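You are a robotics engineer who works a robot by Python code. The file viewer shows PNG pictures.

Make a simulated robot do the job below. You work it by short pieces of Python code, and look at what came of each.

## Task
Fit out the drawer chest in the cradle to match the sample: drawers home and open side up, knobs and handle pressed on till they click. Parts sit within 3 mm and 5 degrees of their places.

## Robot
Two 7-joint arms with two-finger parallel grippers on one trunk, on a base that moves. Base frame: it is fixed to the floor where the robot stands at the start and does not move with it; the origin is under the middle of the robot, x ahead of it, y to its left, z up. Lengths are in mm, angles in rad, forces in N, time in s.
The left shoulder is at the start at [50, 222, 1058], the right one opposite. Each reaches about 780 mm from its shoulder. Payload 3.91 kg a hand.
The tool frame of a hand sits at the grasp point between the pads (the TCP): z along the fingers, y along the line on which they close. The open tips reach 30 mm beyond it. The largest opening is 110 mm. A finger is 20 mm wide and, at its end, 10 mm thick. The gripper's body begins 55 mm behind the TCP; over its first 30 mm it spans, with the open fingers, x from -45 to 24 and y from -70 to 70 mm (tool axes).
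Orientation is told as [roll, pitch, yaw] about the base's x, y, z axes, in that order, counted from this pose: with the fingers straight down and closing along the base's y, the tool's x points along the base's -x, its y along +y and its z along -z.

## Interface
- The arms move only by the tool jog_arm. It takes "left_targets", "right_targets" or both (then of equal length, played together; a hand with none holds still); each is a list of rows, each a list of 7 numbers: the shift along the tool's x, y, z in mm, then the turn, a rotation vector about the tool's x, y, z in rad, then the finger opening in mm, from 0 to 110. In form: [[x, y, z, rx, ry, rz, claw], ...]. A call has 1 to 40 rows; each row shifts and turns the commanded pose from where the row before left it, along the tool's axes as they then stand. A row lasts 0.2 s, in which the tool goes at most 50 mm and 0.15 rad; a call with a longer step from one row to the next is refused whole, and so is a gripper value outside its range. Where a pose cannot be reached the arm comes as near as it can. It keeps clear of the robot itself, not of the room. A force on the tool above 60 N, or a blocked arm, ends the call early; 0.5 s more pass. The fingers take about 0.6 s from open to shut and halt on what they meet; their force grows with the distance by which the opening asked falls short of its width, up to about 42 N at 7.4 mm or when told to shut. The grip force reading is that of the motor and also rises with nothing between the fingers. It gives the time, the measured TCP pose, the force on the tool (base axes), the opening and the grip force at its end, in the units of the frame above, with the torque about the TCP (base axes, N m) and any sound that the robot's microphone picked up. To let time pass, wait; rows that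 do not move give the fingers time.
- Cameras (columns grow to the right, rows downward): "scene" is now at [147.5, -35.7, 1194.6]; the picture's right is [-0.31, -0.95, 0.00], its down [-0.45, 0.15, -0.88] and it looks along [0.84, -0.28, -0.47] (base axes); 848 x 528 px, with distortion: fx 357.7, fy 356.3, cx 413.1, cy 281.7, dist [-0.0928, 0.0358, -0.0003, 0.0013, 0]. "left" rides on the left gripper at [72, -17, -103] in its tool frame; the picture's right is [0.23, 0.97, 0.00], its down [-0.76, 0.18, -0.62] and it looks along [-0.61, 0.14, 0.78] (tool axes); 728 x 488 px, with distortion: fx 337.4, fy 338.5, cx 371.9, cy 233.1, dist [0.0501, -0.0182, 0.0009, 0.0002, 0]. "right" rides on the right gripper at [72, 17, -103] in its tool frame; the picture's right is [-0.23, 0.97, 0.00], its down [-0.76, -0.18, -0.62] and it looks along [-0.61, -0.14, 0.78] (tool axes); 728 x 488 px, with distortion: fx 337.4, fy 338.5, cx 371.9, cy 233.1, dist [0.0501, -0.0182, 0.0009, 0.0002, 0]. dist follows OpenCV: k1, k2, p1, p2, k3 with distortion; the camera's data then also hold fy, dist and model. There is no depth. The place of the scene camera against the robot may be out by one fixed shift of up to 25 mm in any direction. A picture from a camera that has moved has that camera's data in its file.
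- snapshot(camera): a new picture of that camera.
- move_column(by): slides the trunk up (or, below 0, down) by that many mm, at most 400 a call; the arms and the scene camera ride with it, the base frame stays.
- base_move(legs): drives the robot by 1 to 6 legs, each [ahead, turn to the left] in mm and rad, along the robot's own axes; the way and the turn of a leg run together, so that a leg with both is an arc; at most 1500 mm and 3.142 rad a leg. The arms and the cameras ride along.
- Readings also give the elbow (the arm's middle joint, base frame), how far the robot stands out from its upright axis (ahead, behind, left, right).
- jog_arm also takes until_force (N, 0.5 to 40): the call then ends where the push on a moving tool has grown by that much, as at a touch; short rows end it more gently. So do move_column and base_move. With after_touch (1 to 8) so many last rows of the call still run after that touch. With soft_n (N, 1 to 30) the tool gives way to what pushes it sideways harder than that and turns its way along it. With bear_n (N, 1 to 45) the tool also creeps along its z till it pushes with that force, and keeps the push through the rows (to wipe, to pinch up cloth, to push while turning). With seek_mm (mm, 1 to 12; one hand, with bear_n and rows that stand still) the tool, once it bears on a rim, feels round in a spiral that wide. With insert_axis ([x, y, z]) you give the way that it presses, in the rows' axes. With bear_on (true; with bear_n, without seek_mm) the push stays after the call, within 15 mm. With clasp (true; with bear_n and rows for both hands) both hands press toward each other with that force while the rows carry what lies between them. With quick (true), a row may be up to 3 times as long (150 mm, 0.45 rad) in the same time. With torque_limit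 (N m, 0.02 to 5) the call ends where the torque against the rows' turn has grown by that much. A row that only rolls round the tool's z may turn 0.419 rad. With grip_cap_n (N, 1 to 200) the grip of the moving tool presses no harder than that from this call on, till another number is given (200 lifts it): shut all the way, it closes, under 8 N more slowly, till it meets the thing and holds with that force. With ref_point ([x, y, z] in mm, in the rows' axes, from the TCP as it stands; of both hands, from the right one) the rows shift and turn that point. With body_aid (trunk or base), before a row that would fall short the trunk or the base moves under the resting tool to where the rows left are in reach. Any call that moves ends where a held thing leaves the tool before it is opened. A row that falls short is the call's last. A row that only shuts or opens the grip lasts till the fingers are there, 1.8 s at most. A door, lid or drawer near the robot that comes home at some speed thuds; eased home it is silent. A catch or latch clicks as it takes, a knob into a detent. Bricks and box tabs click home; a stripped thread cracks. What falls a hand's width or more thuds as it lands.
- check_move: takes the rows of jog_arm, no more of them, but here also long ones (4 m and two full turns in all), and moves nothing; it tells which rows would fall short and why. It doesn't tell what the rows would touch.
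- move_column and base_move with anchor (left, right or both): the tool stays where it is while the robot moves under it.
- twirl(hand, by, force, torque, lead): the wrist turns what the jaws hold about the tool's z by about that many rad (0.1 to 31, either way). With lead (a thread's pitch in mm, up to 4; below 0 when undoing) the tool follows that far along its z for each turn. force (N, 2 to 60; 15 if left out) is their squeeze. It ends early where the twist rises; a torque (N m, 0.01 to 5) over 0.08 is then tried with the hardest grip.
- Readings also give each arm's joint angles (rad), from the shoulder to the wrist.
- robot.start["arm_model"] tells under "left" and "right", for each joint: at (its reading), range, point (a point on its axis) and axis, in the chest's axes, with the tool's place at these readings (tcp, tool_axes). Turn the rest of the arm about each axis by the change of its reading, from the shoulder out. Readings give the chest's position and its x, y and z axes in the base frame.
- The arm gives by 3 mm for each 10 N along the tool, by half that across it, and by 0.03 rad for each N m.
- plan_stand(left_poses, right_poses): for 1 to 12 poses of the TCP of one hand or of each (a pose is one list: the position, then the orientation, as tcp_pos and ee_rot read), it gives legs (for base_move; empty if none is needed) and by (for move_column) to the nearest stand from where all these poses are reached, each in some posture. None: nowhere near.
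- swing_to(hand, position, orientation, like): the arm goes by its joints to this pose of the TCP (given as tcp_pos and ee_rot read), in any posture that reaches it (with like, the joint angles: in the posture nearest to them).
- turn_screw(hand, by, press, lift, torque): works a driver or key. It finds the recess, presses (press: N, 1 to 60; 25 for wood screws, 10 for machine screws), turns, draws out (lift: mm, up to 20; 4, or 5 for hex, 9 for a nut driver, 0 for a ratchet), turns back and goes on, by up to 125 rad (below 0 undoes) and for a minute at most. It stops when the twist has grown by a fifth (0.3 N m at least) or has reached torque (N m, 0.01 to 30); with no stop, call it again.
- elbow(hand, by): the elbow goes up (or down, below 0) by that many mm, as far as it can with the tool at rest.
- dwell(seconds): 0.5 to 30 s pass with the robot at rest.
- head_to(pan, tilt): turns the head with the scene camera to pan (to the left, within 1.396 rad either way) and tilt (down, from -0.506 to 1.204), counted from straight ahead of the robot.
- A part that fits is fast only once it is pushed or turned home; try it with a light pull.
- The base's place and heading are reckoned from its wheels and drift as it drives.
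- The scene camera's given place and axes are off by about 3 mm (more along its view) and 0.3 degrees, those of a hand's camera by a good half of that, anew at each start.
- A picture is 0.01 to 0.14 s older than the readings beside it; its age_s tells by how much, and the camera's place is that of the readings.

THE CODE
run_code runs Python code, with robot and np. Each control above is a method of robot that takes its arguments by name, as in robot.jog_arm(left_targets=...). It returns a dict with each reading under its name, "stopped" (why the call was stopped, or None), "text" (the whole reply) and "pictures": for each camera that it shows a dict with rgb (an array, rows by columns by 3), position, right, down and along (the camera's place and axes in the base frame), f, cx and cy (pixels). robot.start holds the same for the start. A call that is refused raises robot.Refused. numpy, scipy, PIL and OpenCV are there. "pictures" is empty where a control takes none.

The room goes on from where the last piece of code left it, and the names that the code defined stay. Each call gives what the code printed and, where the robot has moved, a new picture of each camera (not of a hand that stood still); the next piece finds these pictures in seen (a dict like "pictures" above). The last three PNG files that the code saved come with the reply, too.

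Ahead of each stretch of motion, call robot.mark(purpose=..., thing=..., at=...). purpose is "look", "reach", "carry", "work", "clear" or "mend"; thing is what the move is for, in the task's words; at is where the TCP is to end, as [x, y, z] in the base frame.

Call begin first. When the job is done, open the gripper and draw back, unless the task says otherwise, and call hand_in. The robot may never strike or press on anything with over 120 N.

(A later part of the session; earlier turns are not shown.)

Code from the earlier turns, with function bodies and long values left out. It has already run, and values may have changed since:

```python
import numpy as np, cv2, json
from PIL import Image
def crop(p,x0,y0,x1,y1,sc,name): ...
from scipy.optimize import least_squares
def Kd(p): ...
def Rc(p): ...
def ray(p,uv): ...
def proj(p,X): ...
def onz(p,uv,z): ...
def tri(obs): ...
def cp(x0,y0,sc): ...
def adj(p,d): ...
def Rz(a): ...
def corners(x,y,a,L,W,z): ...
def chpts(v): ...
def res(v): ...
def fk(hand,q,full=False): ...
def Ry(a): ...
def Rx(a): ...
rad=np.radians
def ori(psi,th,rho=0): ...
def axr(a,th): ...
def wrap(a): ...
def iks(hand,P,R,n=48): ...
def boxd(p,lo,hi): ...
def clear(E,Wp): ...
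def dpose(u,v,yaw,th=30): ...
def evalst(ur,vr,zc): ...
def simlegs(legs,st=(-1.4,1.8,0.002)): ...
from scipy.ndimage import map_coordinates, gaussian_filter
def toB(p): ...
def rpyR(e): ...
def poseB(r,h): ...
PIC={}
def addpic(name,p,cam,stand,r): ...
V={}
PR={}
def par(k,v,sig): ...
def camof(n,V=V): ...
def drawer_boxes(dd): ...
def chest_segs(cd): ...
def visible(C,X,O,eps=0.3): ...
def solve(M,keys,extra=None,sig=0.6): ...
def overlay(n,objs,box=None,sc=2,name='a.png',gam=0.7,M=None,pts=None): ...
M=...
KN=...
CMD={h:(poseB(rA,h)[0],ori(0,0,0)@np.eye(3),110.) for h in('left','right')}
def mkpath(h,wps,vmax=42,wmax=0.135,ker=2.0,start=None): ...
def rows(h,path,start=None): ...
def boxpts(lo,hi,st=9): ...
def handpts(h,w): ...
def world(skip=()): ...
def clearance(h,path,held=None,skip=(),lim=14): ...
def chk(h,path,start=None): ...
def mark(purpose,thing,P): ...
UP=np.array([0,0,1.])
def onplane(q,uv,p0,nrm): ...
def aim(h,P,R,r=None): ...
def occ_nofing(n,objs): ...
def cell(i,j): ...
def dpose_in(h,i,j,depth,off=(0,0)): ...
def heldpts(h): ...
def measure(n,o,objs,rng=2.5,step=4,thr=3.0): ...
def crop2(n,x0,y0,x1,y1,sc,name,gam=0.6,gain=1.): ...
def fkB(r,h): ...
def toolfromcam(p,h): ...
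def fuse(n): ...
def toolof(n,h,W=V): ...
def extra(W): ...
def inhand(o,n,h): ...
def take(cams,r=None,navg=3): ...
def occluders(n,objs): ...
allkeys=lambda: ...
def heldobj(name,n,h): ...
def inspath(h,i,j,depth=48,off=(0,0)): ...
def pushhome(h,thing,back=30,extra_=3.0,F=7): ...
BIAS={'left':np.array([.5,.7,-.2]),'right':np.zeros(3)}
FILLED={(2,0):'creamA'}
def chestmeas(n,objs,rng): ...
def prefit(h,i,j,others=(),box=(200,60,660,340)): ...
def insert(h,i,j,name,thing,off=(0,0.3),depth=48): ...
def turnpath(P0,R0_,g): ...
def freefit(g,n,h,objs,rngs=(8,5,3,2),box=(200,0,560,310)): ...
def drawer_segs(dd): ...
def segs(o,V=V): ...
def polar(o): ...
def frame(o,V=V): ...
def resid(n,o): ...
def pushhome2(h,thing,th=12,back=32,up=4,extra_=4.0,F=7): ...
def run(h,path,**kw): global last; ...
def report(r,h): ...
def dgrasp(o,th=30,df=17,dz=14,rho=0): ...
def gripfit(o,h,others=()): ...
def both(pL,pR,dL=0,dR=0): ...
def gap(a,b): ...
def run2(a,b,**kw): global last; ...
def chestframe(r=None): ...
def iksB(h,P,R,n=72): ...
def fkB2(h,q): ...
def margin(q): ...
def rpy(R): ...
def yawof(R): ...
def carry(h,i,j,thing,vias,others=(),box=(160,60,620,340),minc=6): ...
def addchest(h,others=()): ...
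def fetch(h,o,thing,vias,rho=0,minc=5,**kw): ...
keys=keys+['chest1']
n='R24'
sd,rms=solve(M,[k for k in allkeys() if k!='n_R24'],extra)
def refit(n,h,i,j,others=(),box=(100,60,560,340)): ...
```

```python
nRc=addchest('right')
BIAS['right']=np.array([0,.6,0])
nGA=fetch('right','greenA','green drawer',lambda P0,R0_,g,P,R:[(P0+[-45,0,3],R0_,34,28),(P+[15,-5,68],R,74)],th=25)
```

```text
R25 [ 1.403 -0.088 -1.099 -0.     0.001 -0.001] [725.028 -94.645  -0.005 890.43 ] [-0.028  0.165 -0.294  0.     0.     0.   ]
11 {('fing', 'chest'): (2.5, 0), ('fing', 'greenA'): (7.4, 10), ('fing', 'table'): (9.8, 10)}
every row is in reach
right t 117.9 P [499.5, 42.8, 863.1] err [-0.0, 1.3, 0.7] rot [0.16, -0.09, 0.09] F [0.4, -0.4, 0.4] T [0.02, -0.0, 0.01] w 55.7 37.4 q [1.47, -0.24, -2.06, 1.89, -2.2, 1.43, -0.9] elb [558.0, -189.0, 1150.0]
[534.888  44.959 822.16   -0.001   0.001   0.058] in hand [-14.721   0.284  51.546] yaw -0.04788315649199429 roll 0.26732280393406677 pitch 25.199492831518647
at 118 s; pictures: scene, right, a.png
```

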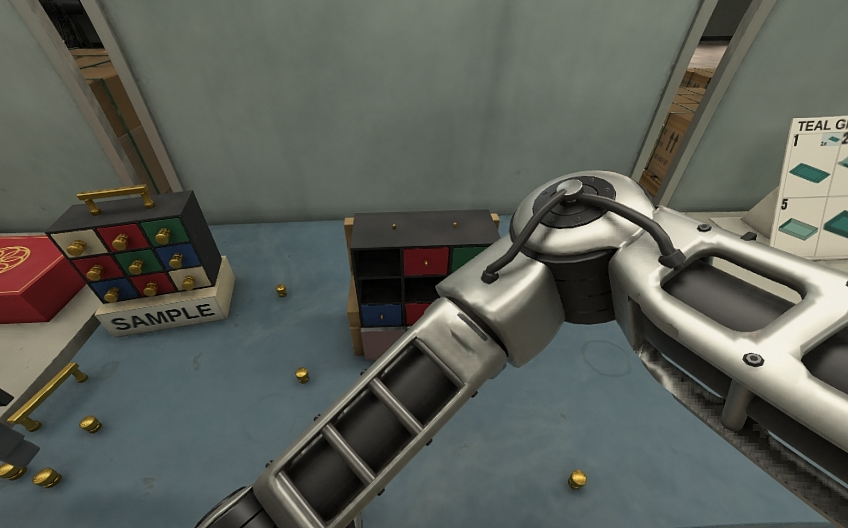

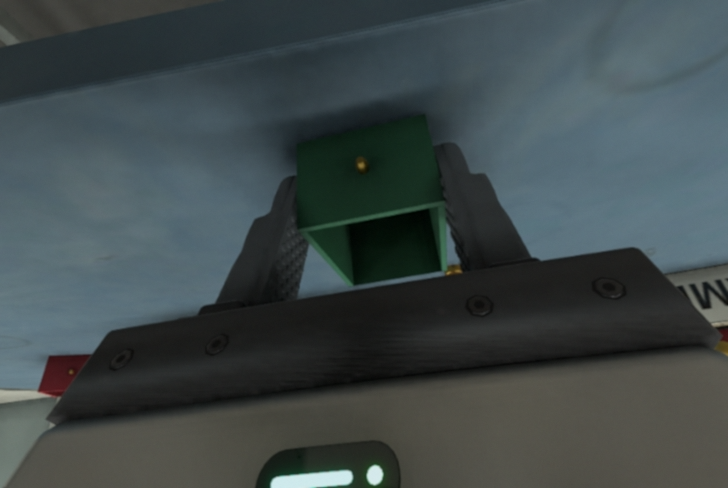

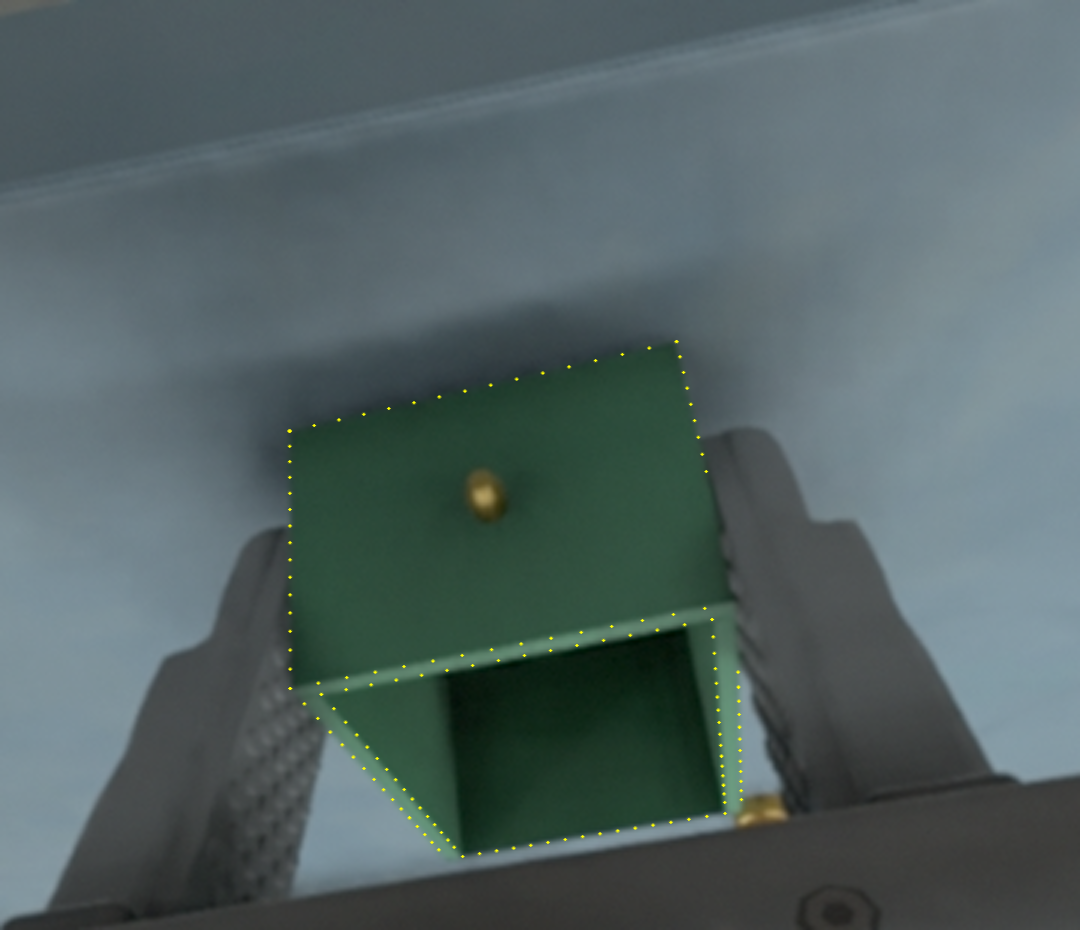

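```python
BIAS['right']=np.array([0,.4,0])
carry('right',1,1,'green drawer',lambda P0,R0_,g,P,R:[(P0+[3,-3,35],R0_,g,28),(P+[-25,5,-3],R,g)],box=(130,40,590,320))
```

```text
9 {('held', 'table'): (7.5, 0), ('held', 'chest'): (13.0, 8)}
every row is in reach
right t 120.1 P [638.7, -93.4, 984.2] err [1.4, 1.7, -0.5] rot [0.2, -0.27, 0.12] F [-0.3, 0.7, 0.3] T [-0.01, -0.01, 0.02] w 55.8 37.9 q [1.8, 0.39, -1.91, 2.06, -1.96, 1.3, -1.38] elb [554.0, -370.0, 1245.0]
R27 npts 30 n [-0.037  0.04  -0.065  0.     0.     0.   ] held shift [-0.059  0.031  0.331 -0.001 -0.005  0.001] chest [725.027 -94.644  -0.005 890.432] [189.262 148.721  83.289   3.885]
back centre rel. cell [-13.034   2.222   0.4  ] front [-91.03    1.926  -0.332]
at 120 s; pictures: scene, right, b.png
```

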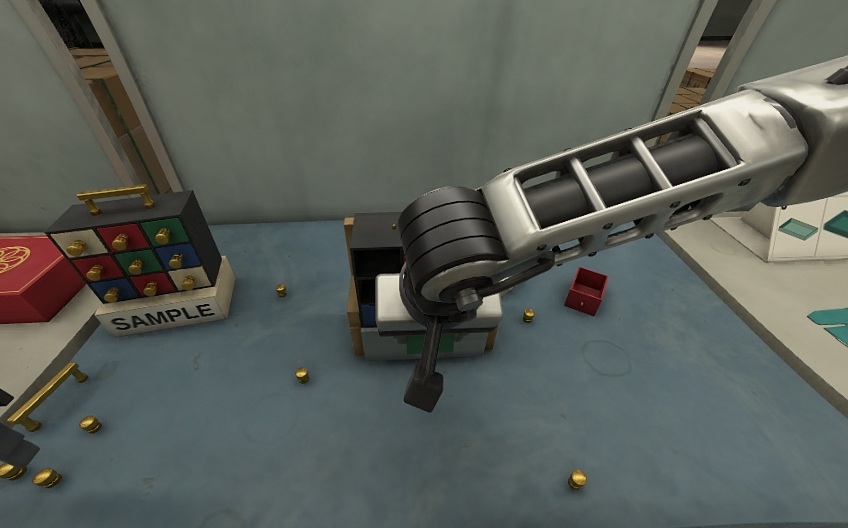

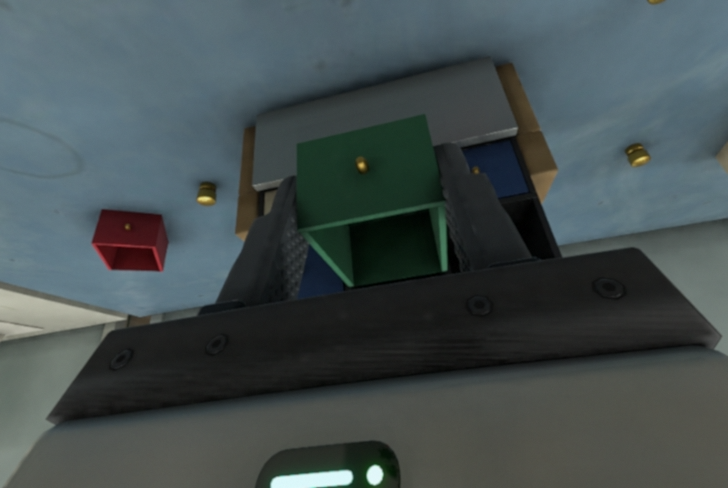

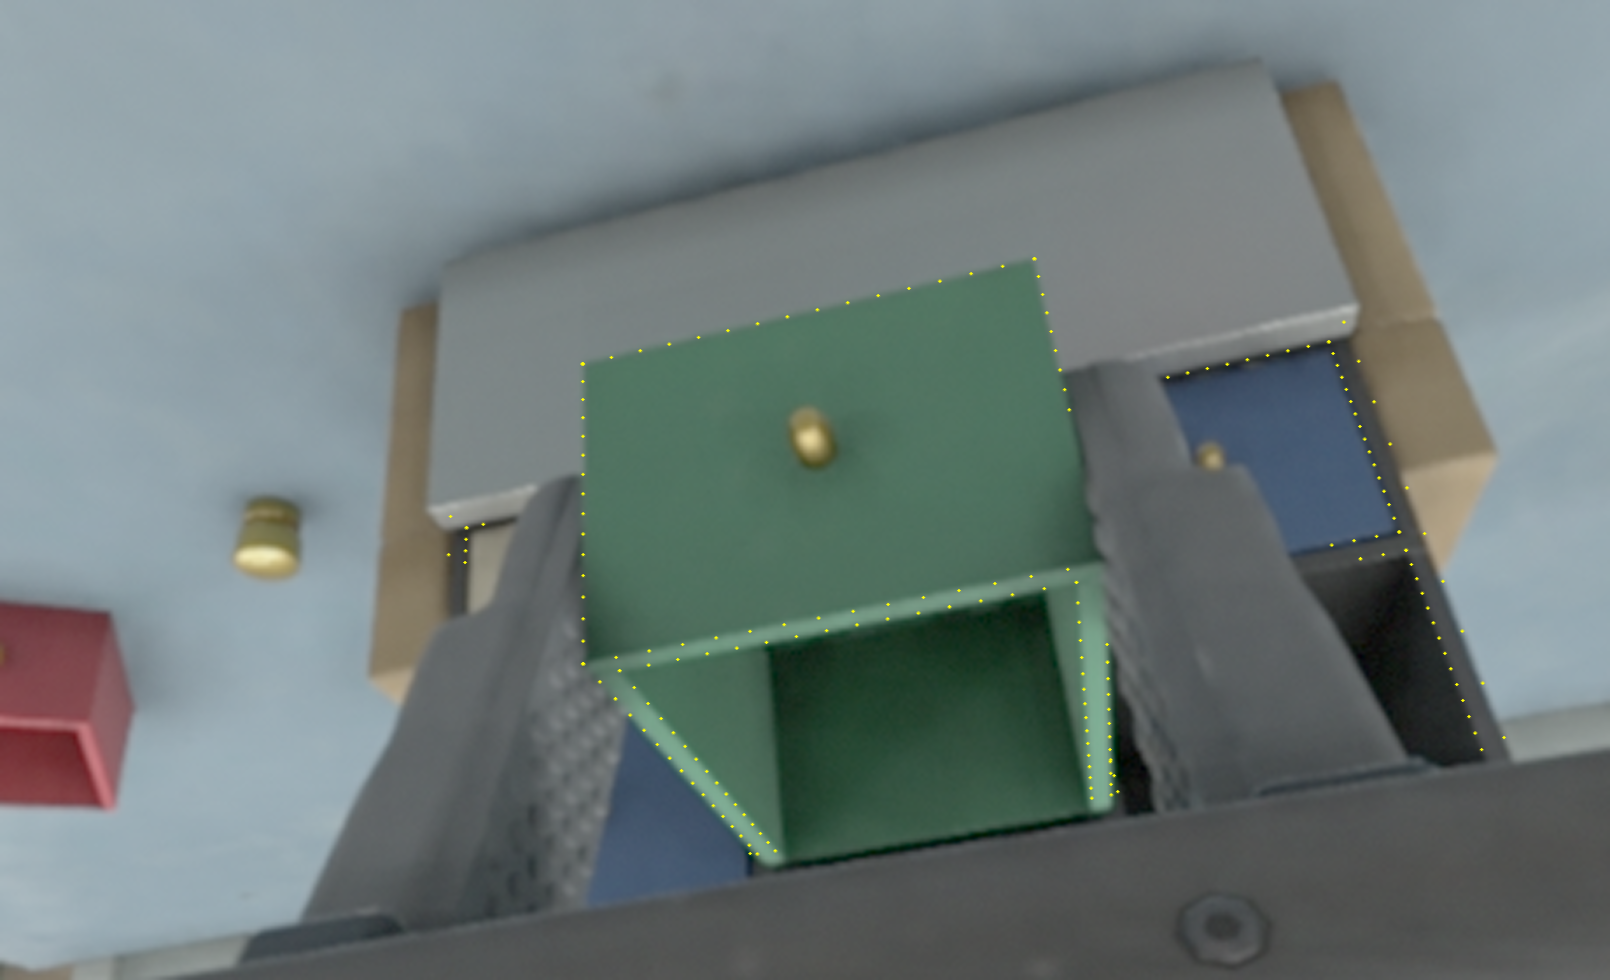

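```python
r=insert('right',1,1,'greenA','green drawer',off=(.6,.2))
```

```text
right t 123.1 P [699.0, -94.4, 983.6] err [0.6, 2.2, -1.2] rot [0.24, -0.24, 0.29] F [-1.6, -0.1, 2.9] T [-0.0, -0.16, -0.02] w 55.8 38.1 q [1.77, 0.38, -1.9, 1.83, -1.9, 1.24, -1.59] elb [557.0, -366.0, 1237.0]
right t 124.9 P [669.2, -94.7, 983.3] err [0.7, 1.8, -1.7] rot [0.24, -0.3, 0.29] F [0.4, 0.2, 0.2] T [-0.01, -0.01, 0.02] w 26.1 0.1 q [1.78, 0.39, -1.9, 1.95, -1.93, 1.27, -1.49] elb [554.0, -372.0, 1240.0]
right t 127.5 P [703.6, -95.3, 984.6] err [-4.3, 1.4, -0.2] rot [0.25, 0.22, 0.23] F [-1.1, -0.4, 0.5] T [-0.0, 0.01, 0.01] w 26.1 0.1 q [1.76, 0.37, -1.89, 1.8, -1.89, 1.23, -1.62] elb [559.0, -363.0, 1236.0]
    stopped in row 9 (right hand): the force on the tool changed by as much as was asked; the commanded pose now lies on the row's line, as far along as the tool got
tip rel. face -0.34369636447872054
at 128 s; pictures: scene, right
```

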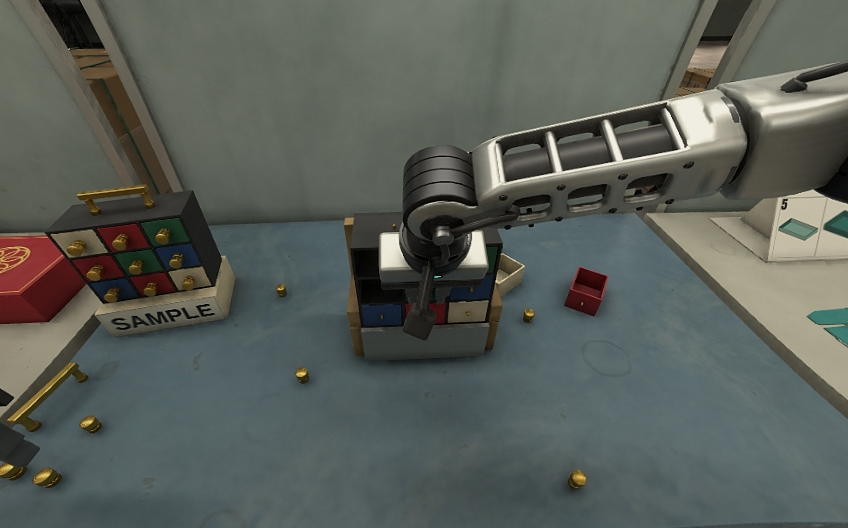

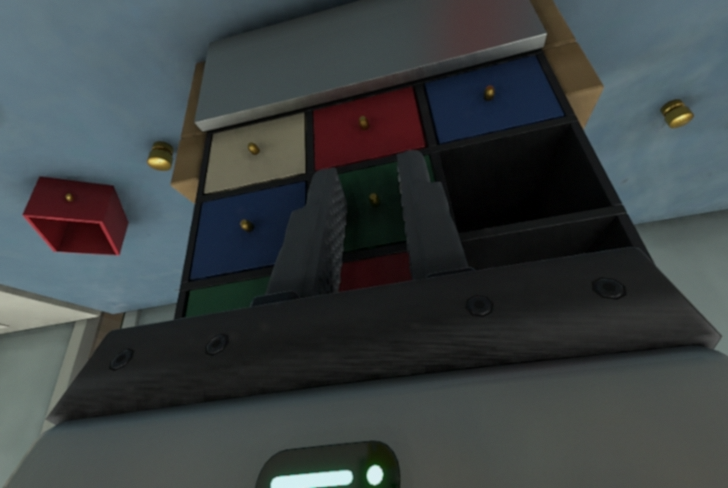

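```python
nRd=addchest('right',['redC'])
BIAS['right']=np.array([.3,.8,-.4])
nRC=fetch('right','redC','red drawer',lambda P0,R0_,g,P,R:[(P0+[-40,0,0],R0_,34,28),(np.array([675,-270,965.]),ori(-15,28),60),(P+[-15,10,68],R,74)])
```

```text
R28 [ 1.407 -0.109 -1.087 -0.     0.001 -0.001] [724.979 -94.641  -0.006 890.44 ] [ 0.25  -0.067 -0.192 -0.    -0.     0.   ]
15 {('fing', 'chest'): (7.1, 0), ('fing', 'redC'): (7.2, 14), ('fing', 'table'): (9.4, 14)}
every row is in reach
right t 131.4 P [810.3, -392.8, 861.3] err [3.0, 0.9, -0.3] rot [0.08, 0.12, 0.14] F [0.5, 0.1, -0.1] T [0.01, 0.03, 0.0] w 55.8 37.5 q [1.51, 0.73, -2.05, 1.31, -2.08, 0.93, -1.64] elb [508.0, -457.0, 1168.0]
[ 839.292 -411.97   820.866   -0.       0.002   -0.601] in hand [-9.979  0.263 52.144] yaw -0.34922235169726545 roll 0.048595651316995954 pitch 29.911801714659454
at 131 s; pictures: scene, right, a.png
```

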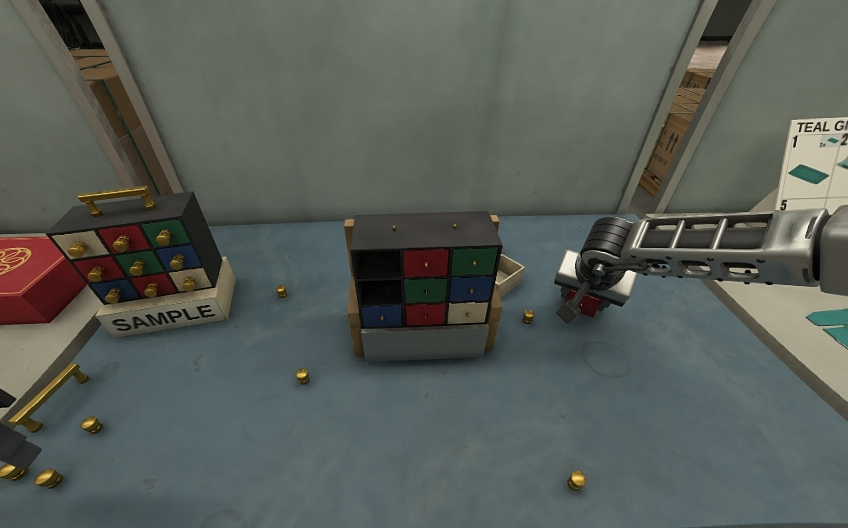

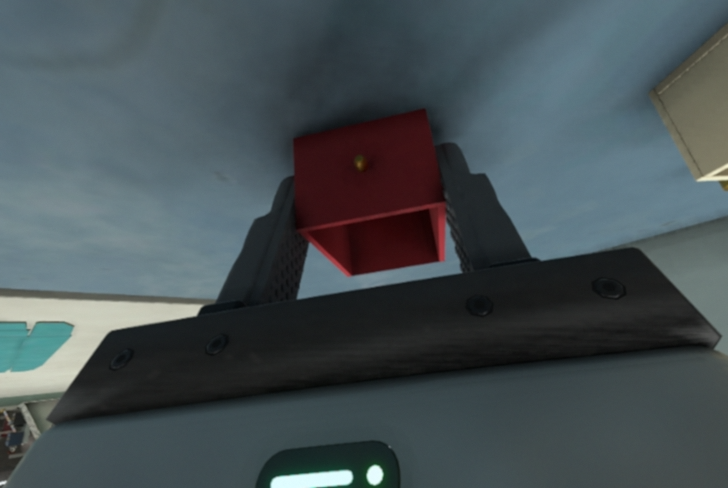

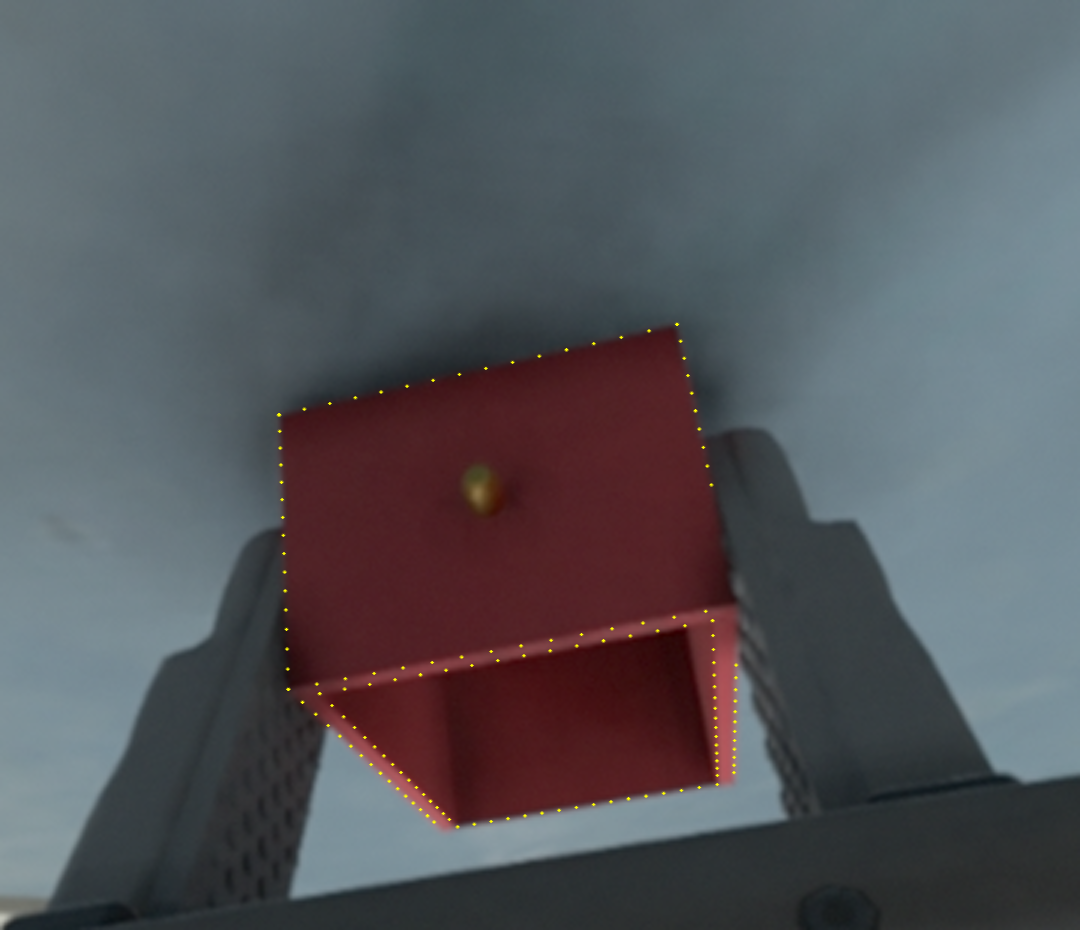

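```python
BIAS['right']=np.array([2.,.5,-.4])
carry('right',0,1,'red drawer',lambda P0,R0_,g,P,R:[(P0+[-10,0,55],R0_,g,28),(np.array([615,-270,975.]),Rz(rad(-10))@R,g),(P+[-22,-20,0],R,g)],box=(60,40,520,320))
```

```text
16 {('held', 'table'): (7.2, 0)}
every row is in reach
right t 135.1 P [636.8, -31.0, 985.0] err [0.6, 2.3, 0.2] rot [0.2, 0.03, -0.09] F [-0.3, -0.3, 0.0] T [0.01, -0.02, 0.03] w 55.8 37.8 q [1.73, 0.18, -1.85, 1.95, -2.03, 1.4, -1.28] elb [570.0, -308.0, 1229.0]
R30 npts 27 n [-0.148  0.086 -0.488  0.     0.001  0.   ] held shift [-0.038 -0.028  0.313 -0.001 -0.005  0.   ] chest [724.98  -94.652  -0.006 890.44 ] [189.287 148.71   83.289   3.885]
back centre rel. cell [-15.203   1.085   0.148] front [-93.203   1.155  -0.153]
at 135 s; pictures: scene, right, b.png
```

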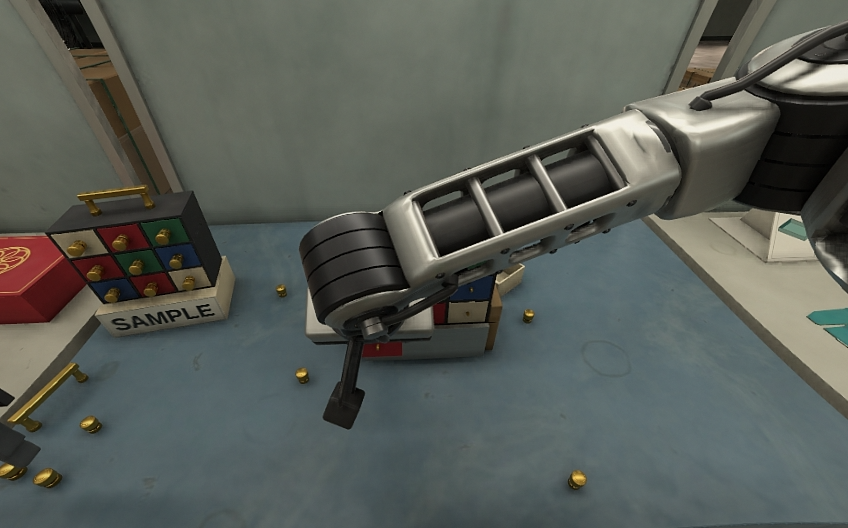

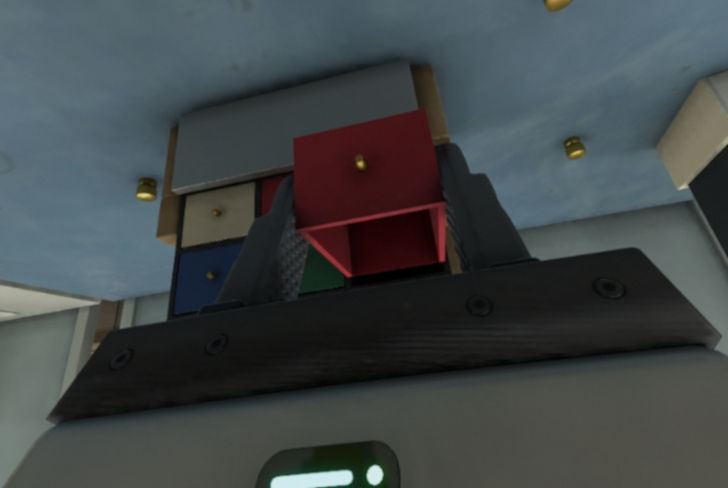

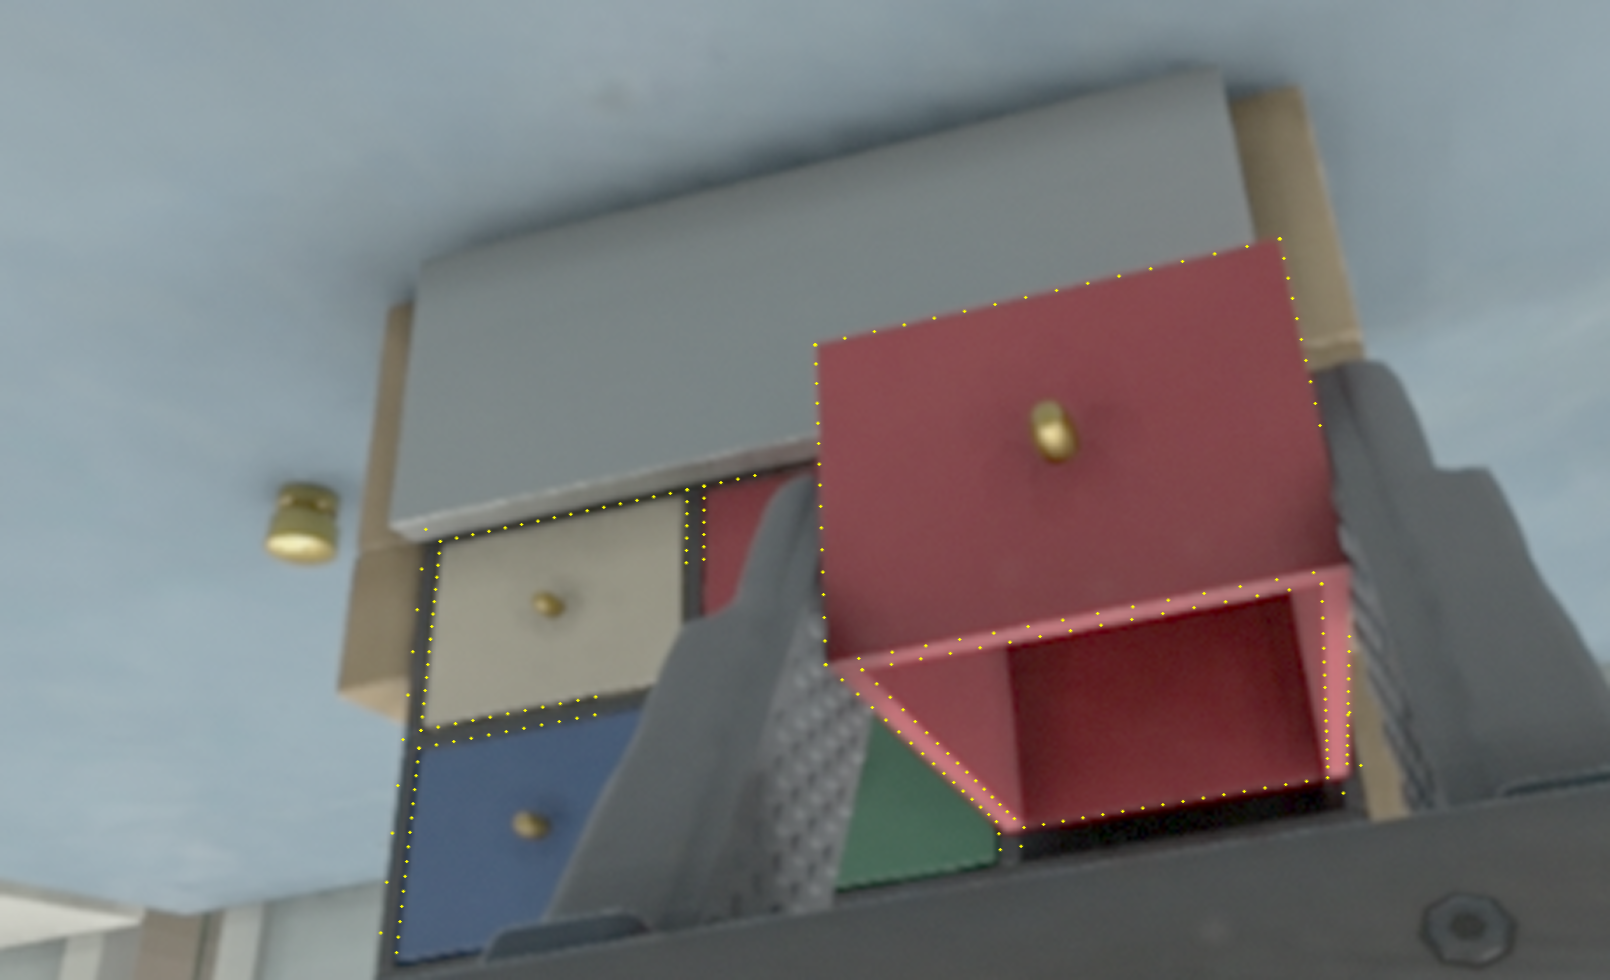

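```python
r=run('right',inspath('right',0,1,45,(.2,.6)),until_force=8)
if not r['stopped'] and np.linalg.norm(r['right_force'])<7:
    r=pushhome('right','red drawer',back=33,extra_=3);FILLED[(0,1)]='redC'
```

```text
right t 138.0 P [697.3, -34.1, 984.3] err [0.8, 0.4, -1.0] rot [0.36, -0.19, -0.14] F [-0.4, -0.2, -1.2] T [0.01, 0.01, -0.01] w 55.8 37.7 q [1.72, 0.19, -1.86, 1.74, -2.0, 1.31, -1.47] elb [570.0, -310.0, 1225.0]
right t 139.9 P [663.4, -34.2, 985.0] err [-0.1, 0.2, -0.4] rot [0.41, -0.14, -0.12] F [-0.7, -0.2, 0.9] T [-0.02, 0.03, 0.0] w 26.2 0.1 q [1.73, 0.19, -1.85, 1.87, -2.02, 1.36, -1.37] elb [571.0, -314.0, 1231.0]
right t 142.3 P [702.9, -31.7, 984.1] err [-2.4, 2.8, -1.1] rot [0.21, 0.09, -0.06] F [-4.1, 0.3, 0.0] T [-0.03, 0.11, 0.0] w 26.2 0.0 q [1.71, 0.18, -1.85, 1.71, -2.0, 1.3, -1.5] elb [571.0, -307.0, 1224.0]
tip rel. face 0.6248345235095911
at 142 s; pictures: scene, right
```

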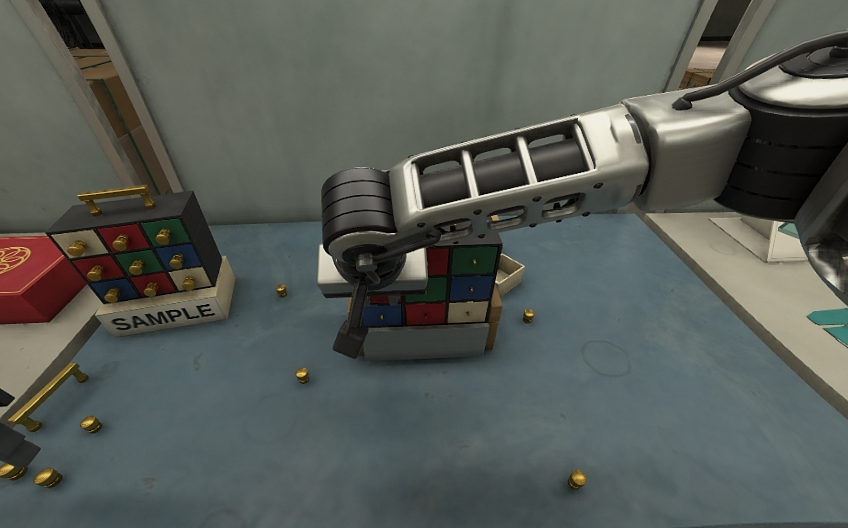

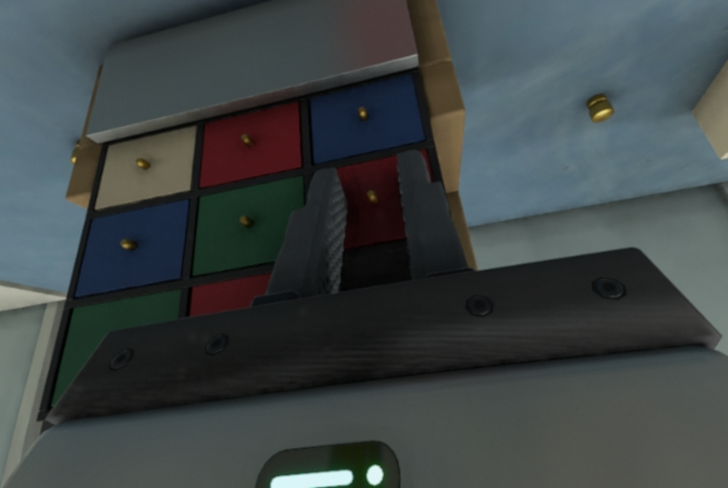

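```python
nRe=addchest('right')
nK,=take(['left'],navg=3)
def sdpoly(p,poly):
    d=np.full(p.shape[:-1],1e9);sg=np.ones(p.shape[:-1])
    for i in range(len(poly)):
        a=poly[i];b=poly[(i+1)%len(poly)];e=b-a;w=p-a
        t=np.clip((w@e)/(e@e+1e-12),0,1);d=np.minimum(d,((w-t[...,None]*e)**2).sum(-1))
        c1=p[...,1]>=a[1];c2=p[...,1]<b[1];c3=e[0]*w[...,1]>e[1]*w[...,0]
        sg=np.where((c1&c2&c3)|(~c1&~c2&~c3),-sg,sg)
    return sg*np.sqrt(d)
def kprof(k):
    rf,hf,rh,z0,z1,rt,z2=k
    return np.array([[-20,0],[rf,0],[rf,hf],[5,hf+2],[5,z0-1.5],[rh,z0],[rh,z1],[rt,z2],[-20,z2]],float)
def pprof(k):
    r,l1,rt,l2=k;return np.array([[-20,0],[r,0],[r,l1],[rt,l2],[-20,l2]],float)
def raysd(C,D,base,ax,prof):
    mid=base+ax*prof[:,1].max()/2;ext=prof[:,1].max()*.6+prof[:,0].max()
    t=(D@(mid-C))[:,None]+np.linspace(-ext,ext,120)[None];X=C+t[...,None]*D[:,None]-base;z=X@ax;r=np.sqrt(np.maximum((X*X).sum(-1)-z*z,0))
    return sdpoly(np.stack([r,z],-1),prof).min(1)
def outline(q,base,ax,prof,n=48):
    c=proj(q,base+ax*prof[:,1].max()*.55);an=np.linspace(0,2*np.pi,n,endpoint=False);dr=np.c_[np.cos(an),np.sin(an)]
    lo=np.zeros(n);hi=np.full(n,(prof[:,1].max()+prof[:,0].max())*1.3*340/((base-q['position'])@q['along']))
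    for _ in range(11):
        m=(lo+hi)/2;ins=raysd(q['position'],ray(q,c+m[:,None]*dr),base,ax,prof)<0;lo=np.where(ins,m,lo);hi=np.where(ins,hi,m)
    U=c+lo[:,None]*dr;T=np.roll(U,-1,0)-np.roll(U,1,0);N=np.c_[T[:,1],-T[:,0]];N/=np.linalg.norm(N,axis=1)[:,None];return U,N
def contour(n,base,ax,prof,rng,nn=48,chan=None,occ=True):
    """edge points of a brass part near its predicted outline"""
    q=camof(n);U,N=outline(q,base,ax,prof,nn);im=np.array(q['rgb'],float);ss=np.arange(-rng-.75,rng+.76,.25);out=[]
    G=U[:,None]+ss[None,:,None]*N[:,None]
    pr=np.stack([map_coordinates(PIC[n]['im'][...,c],[G[...,1],G[...,0]],order=1,mode='nearest') for c in range(3)],-1)
    ch=np.array(chan if chan is not None else [.6,.4,-1.]);g=-(pr[:,4:]-pr[:,:-4])@ch;sx=ss[2:-2]
    ok=(U[:,0]>4)&(U[:,1]>4)&(U[:,0]<im.shape[1]-5)&(U[:,1]<im.shape[0]-5)
    if occ:
        D=ray(q,U+1.5*N);X=q['position']+D*(D@(base+ax*prof[:,1].max()/2-q['position']))[:,None];ok&=visible(q['position'],X,occluders(n,[]))
    for i in np.where(ok)[0]:
        pk=[j for j in range(1,len(sx)-1) if g[i,j]>=g[i,j-1] and g[i,j]>g[i,j+1] and g[i,j]>2.5]
        if pk:
            j=max(pk,key=lambda j:np.sqrt(g[i,j])*np.exp(-(sx[j]/rng)**2*.8));de=0.5*(g[i,j-1]-g[i,j+1])/(g[i,j-1]-2*g[i,j]+g[i,j+1]);out.append(U[i]+(sx[j]+.25*de)*N[i])
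    return np.array(out).reshape(-1,2)
KP=np.array([8,5,9,12,21,6,23.5]);zt=V['zt'][0]
views={'k3':['L11','L9','L5','R24'],'k4':['L16','R25',nRe],'k9':['L16','L15'],'k2':['L7','L6','R22'],'k1':['R19','L12'],'k6':[nK],'k7':[nK],'k5':['L2','L3','S2'],'k8':['R2']}
KN={k:np.array(v,float) for k,v in KN.items()}
def fitknob(k,ns,rngs=(9,5,3)):
    for rng in rngs:
        ob=[(camof(n),contour(n,np.r_[KN[k],zt],UP,kprof(KP),rng if (np.r_[KN[k],zt]-camof(n)['position'])@camof(n)['along']<300 else min(rng,4))) for n in ns];ob=[(q['position'],ray(q,u)) for q,u in ob if len(u)>5]
        so=least_squares(lambda v:np.concatenate([raysd(C,D,np.r_[v,zt],UP,kprof(KP)) for C,D in ob]),KN[k],loss='soft_l1',f_scale=.3,diff_step=2e-5);KN[k]=so.x
    return ob,np.median(np.abs(so.fun))
for it in range(2):
    OBK={k:fitknob(k,ns,(9,5,3) if it==0 else (3,)) for k,ns in views.items()}
    kk=['k3','k4','k9','k2','k6','k7']
    def f(v): return np.concatenate([raysd(C,D,np.r_[v[7+2*i:9+2*i],zt],UP,kprof(v[:7])) for i,k in enumerate(kk) for C,D in OBK[k][0]])
    so=least_squares(f,np.r_[KP,np.concatenate([KN[k] for k in kk])],loss='soft_l1',f_scale=.3,diff_step=1e-4,max_nfev=12);KP=so.x[:7];print(KP)
for k in KN:print(k,KN[k],OBK[k][1])
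def showrev(n,items,box,sc,name,gam=.8):
    q=camof(n);x0,y0,x1,y1=box;a=(255*(np.array(q['rgb'],float)[y0:y1,x0:x1]/255)**gam).astype(np.uint8);a=cv2.resize(a,None,fx=sc,fy=sc,interpolation=cv2.INTER_CUBIC)
    for base,ax,prof in items:
        for u in (outline(q,base,ax,prof,40)[0]-[x0,y0]+.5)*sc-.5: cv2.circle(a,(int(u[0]*16),int(u[1]*16)),22,(255,0,255),-1,cv2.LINE_AA,4)
    Image.fromarray(a).save(name)
showrev('L11',[(np.r_[KN['k3'],zt],UP,kprof(KP))],(555,165,645,245),9,'a.png');showrev(nK,[(np.r_[KN[k],zt],UP,kprof(KP)) for k in('k6','k7')],(235,35,395,145),7,'b.png')
```

```text
R31 [ 1.411 -0.103 -1.074 -0.     0.001 -0.001] [725.032 -94.644  -0.005 890.439] [-0.411 -0.237  0.024 -0.     0.    -0.001]
[  7.511   7.117   8.482  11.065  19.441 -43.146  20.682]
[   7.459    8.138    8.455   11.118   19.465 -648.565   20.766]
k1 [ 511.87  -268.056] 0.15205305051253104
k2 [ 789.532 -287.155] 0.18794150291679512
k3 [685.548  93.37 ] 0.13399320353732808
k4 [882.884 168.509] 0.31809066298002975
k5 [614.974 383.535] 0.3764522502215657
k6 [546.529 391.2  ] 0.2702154238050006
k7 [557.979 441.461] 0.5285254927069731
k8 [ 998.666 -281.467] 0.5874135310037847
k9 [894.138 -23.016] 0.2554559287239455
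at 142 s; pictures: a.png, b.png
```

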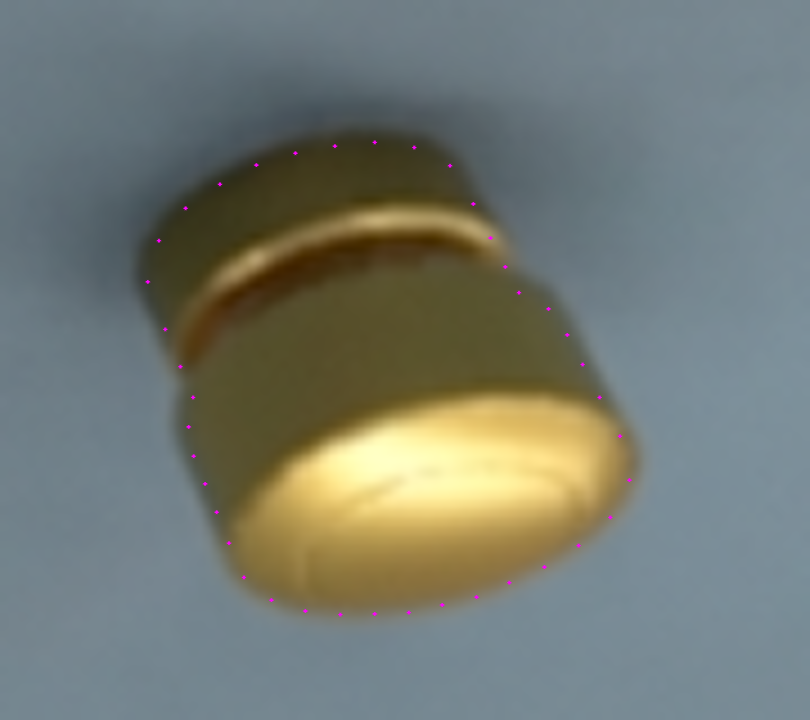

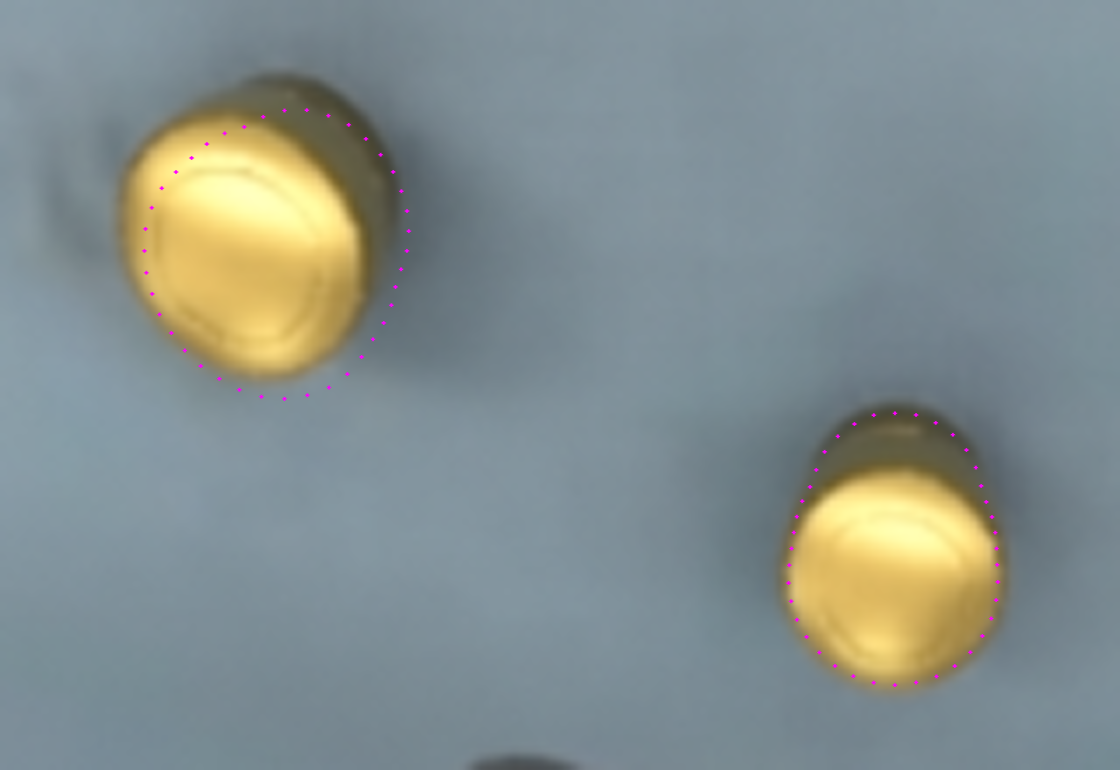

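```python
def contour(n,base,ax,prof,rng,nn=48,chan=(0,0,-1.),occ=True,thr=2.5):
    q=camof(n);U,N=outline(q,base,ax,prof,nn);im=np.array(q['rgb'],float);ss=np.arange(-rng-.75,rng+.76,.25);out=[]
    if 'lin' not in PIC[n]: PIC[n]['lin']=gaussian_filter(100*(im/100)**1.3,(.5,.5,0))
    G=U[:,None]+ss[None,:,None]*N[:,None]
    pr=np.stack([map_coordinates(PIC[n]['lin'][...,c],[G[...,1],G[...,0]],order=1,mode='nearest') for c in range(3)],-1)
    dg=pr[:,4:]-pr[:,:-4];g=np.linalg.norm(dg,axis=-1)/1.7 if chan is None else -dg@np.array(chan);sx=ss[2:-2]
    ok=(U[:,0]>4)&(U[:,1]>4)&(U[:,0]<im.shape[1]-5)&(U[:,1]<im.shape[0]-5)
    if occ:
        D=ray(q,U+1.5*N);X=q['position']+D*(D@(base+ax*prof[:,1].max()/2-q['position']))[:,None];ok&=visible(q['position'],X,occluders(n,[]))
    for i in np.where(ok)[0]:
        pk=[j for j in range(1,len(sx)-1) if g[i,j]>=g[i,j-1] and g[i,j]>g[i,j+1] and g[i,j]>thr]
        if pk:
            j=max(pk,key=lambda j:np.sqrt(g[i,j])*np.exp(-(sx[j]/rng)**2*.5));de=0.5*(g[i,j-1]-g[i,j+1])/(g[i,j-1]-2*g[i,j]+g[i,j+1]);out.append(U[i]+(sx[j]+.25*de)*N[i])
    return np.array(out).reshape(-1,2)
KP=np.array([8,6,9,11,20,6.3,21.5]);KP0=KP.copy();KN['k7']=KN['k7']+[1,2]
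for it in range(2):
    OBK={k:fitknob(k,ns,(6,4,3) if it==0 else (3,)) for k,ns in views.items()}
    def f(v): return np.concatenate([raysd(C,D,np.r_[v[7+2*i:9+2*i],zt],UP,kprof(v[:7])) for i,k in enumerate(kk) for C,D in OBK[k][0]]+[(v[:7]-KP0)*.3])
    so=least_squares(f,np.r_[KP,np.concatenate([KN[k] for k in kk])],loss='soft_l1',f_scale=.3,diff_step=1e-4,max_nfev=12);KP=so.x[:7];print(KP)
for k in KN:print(k,KN[k],OBK[k][1])
showrev('L11',[(np.r_[KN['k3'],zt],UP,kprof(KP))],(555,165,645,245),9,'a.png');showrev(nK,[(np.r_[KN[k],zt],UP,kprof(KP)) for k in('k6','k7')],(235,35,395,145),7,'b.png')
print(PIC[nK]['tools']['left'][0],CMD['left'][0])
```

```text
[ 8.015  6.183  8.982 10.795 19.536  6.238 20.974]
[ 8.011  6.561  8.984 10.889 19.515  6.195 21.071]
k1 [ 512.12  -268.064] 0.1053867892680689
k2 [ 789.471 -286.981] 0.20909479064035383
k3 [685.649  93.349] 0.19197176389184867
k4 [882.751 168.269] 0.1613099039637777
k5 [614.75  383.008] 0.27221722283083594
k6 [546.509 391.191] 0.1183966160239869
k7 [559.518 442.88 ] 0.1333588282159252
k8 [ 995.816 -281.794] 0.5454212205938069
k9 [894.116 -22.842] 0.20922824189703704
[543.141 386.665 929.317] [543. 385. 930.]
at 142 s; pictures: a.png, b.png
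```

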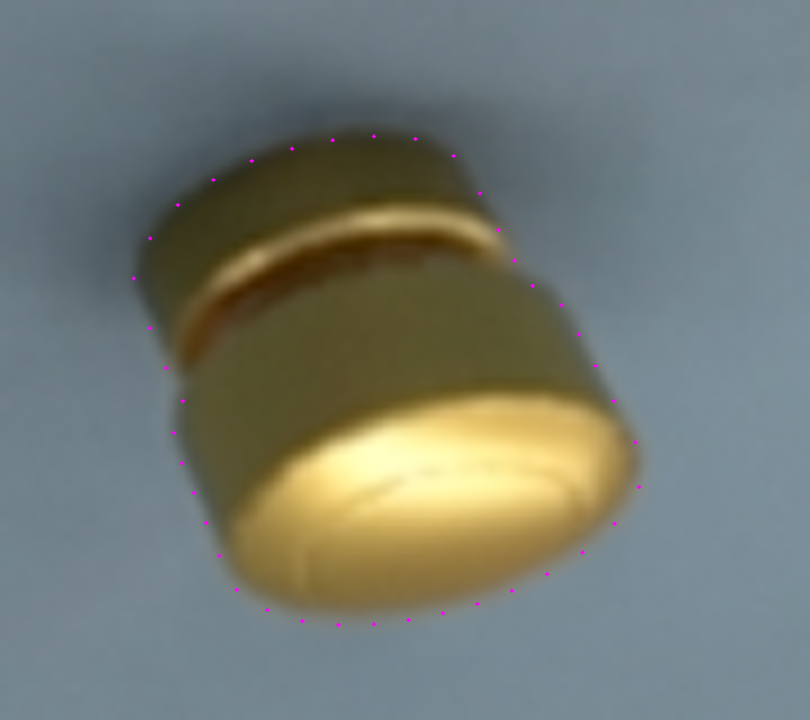

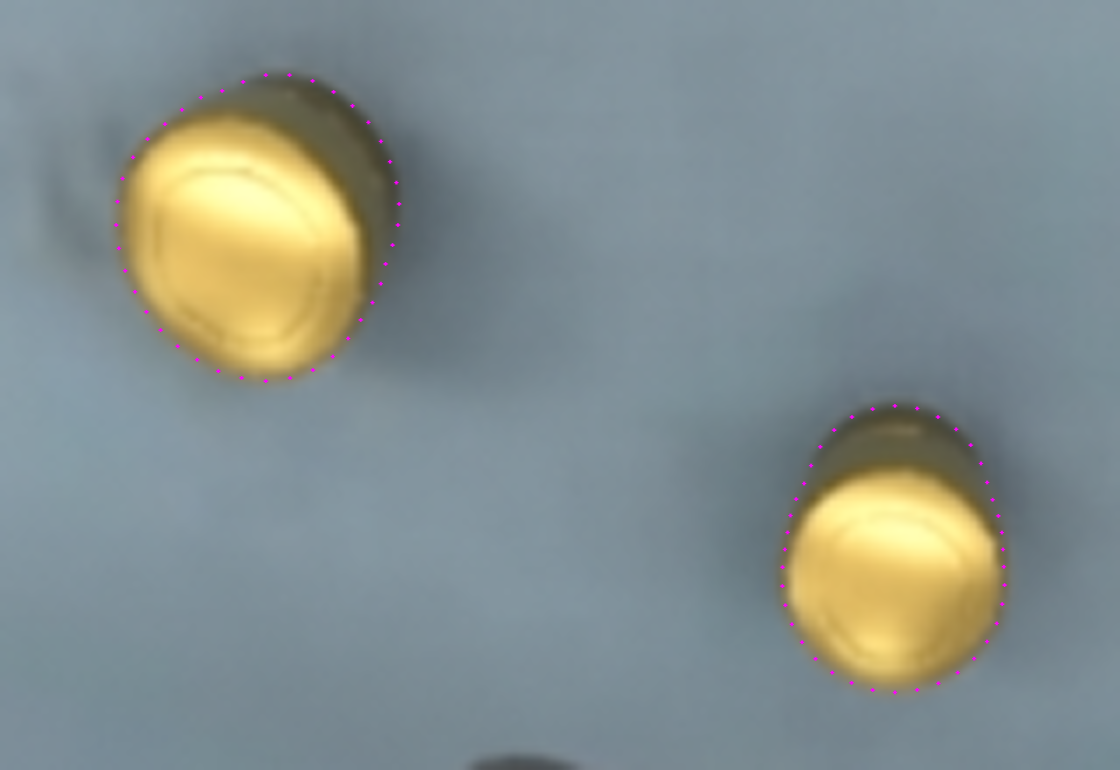

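```python
PP=np.array([2.5,5,1.4,7.]);PP0=PP.copy();yz=np.array([0,21.])
pv=[('L3','creamA'),('L4','creamA_g'),('L8','redA_g')]
def pegon(o,yz): t,Rd=frame(o);return t+Rd@[-39,yz[0],yz[1]],-Rd[:,0]
for rng in(3,2,2):
    ob=[(camof(n)['position'],ray(camof(n),contour(n,*pegon(o,yz),pprof(PP),rng,32,chan=None)),o) for n,o in pv]
    so=least_squares(lambda v:np.concatenate([raysd(C,D,*pegon(o,v[4:]),pprof(v[:4])) for C,D,o in ob]+[(v[:4]-PP0)*.2]),np.r_[PP,yz+.01],loss='soft_l1',f_scale=.2,diff_step=1e-3);PP=so.x[:4];yz=so.x[4:];print(PP,yz)
showrev('L8',[(*pegon('redA_g',yz),pprof(PP))],(355,145,400,190),14,'a.png')
PEG={(i,j):np.array([0.4,0,-1.2]) for i in range(3) for j in range(3)}   # offset of the peg's root from the cell's middle
def peg(i,j,d=None): c,Rch=cell(i,j);return c+Rch@(PEG[(i,j)] if d is None else d),-Rch[:,0]
def fitpeg(ij,ns,rngs=(4,2.5,2)):
    for rng in rngs:
        ob=[(camof(n)['position'],ray(camof(n),contour(n,*peg(*ij),pprof(PP),rng,32,chan=None,thr=1.5))) for n in ns];d0=PEG[ij][0]
        so=least_squares(lambda v:np.concatenate([raysd(C,D,*peg(*ij,np.r_[d0,v-10]),pprof(PP)) for C,D in ob]),PEG[ij][1:]+10,loss='soft_l1',f_scale=.2,diff_step=1e-3);PEG[ij]=np.r_[d0,so.x-10]
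    return np.median(np.abs(so.fun))
for ij in[(0,0),(1,0),(2,0),(0,1),(1,1),(2,1)]:
    e=fitpeg(ij,[nRe]);print(ij,PEG[ij],round(e,2))
showrev(nRe,[(*peg(*ij),pprof(PP)) for ij in FILLED if ij[1]<2],(100,90,400,270),5,'b.png',.6)
```

```text
[2.23  4.206 1.537 6.299] [-0.041 21.263]
[2.228 4.303 1.528 6.293] [-0.068 21.264]
[2.187 4.41  1.549 6.324] [-0.105 21.312]
(0, 0) [ 0.4    1.63  -0.009] 0.24
(1, 0) [ 0.4   -0.103  0.32 ] 0.26
(2, 0) [0.4   0.034 0.32 ] 0.11
(0, 1) [ 0.4   -0.703 -0.32 ] 0.3
(1, 1) [ 0.4    0.234 -0.432] 0.12
(2, 1) [ 0.4   -0.298 -0.446] 0.09
at 142 s; pictures: a.png, b.png
```

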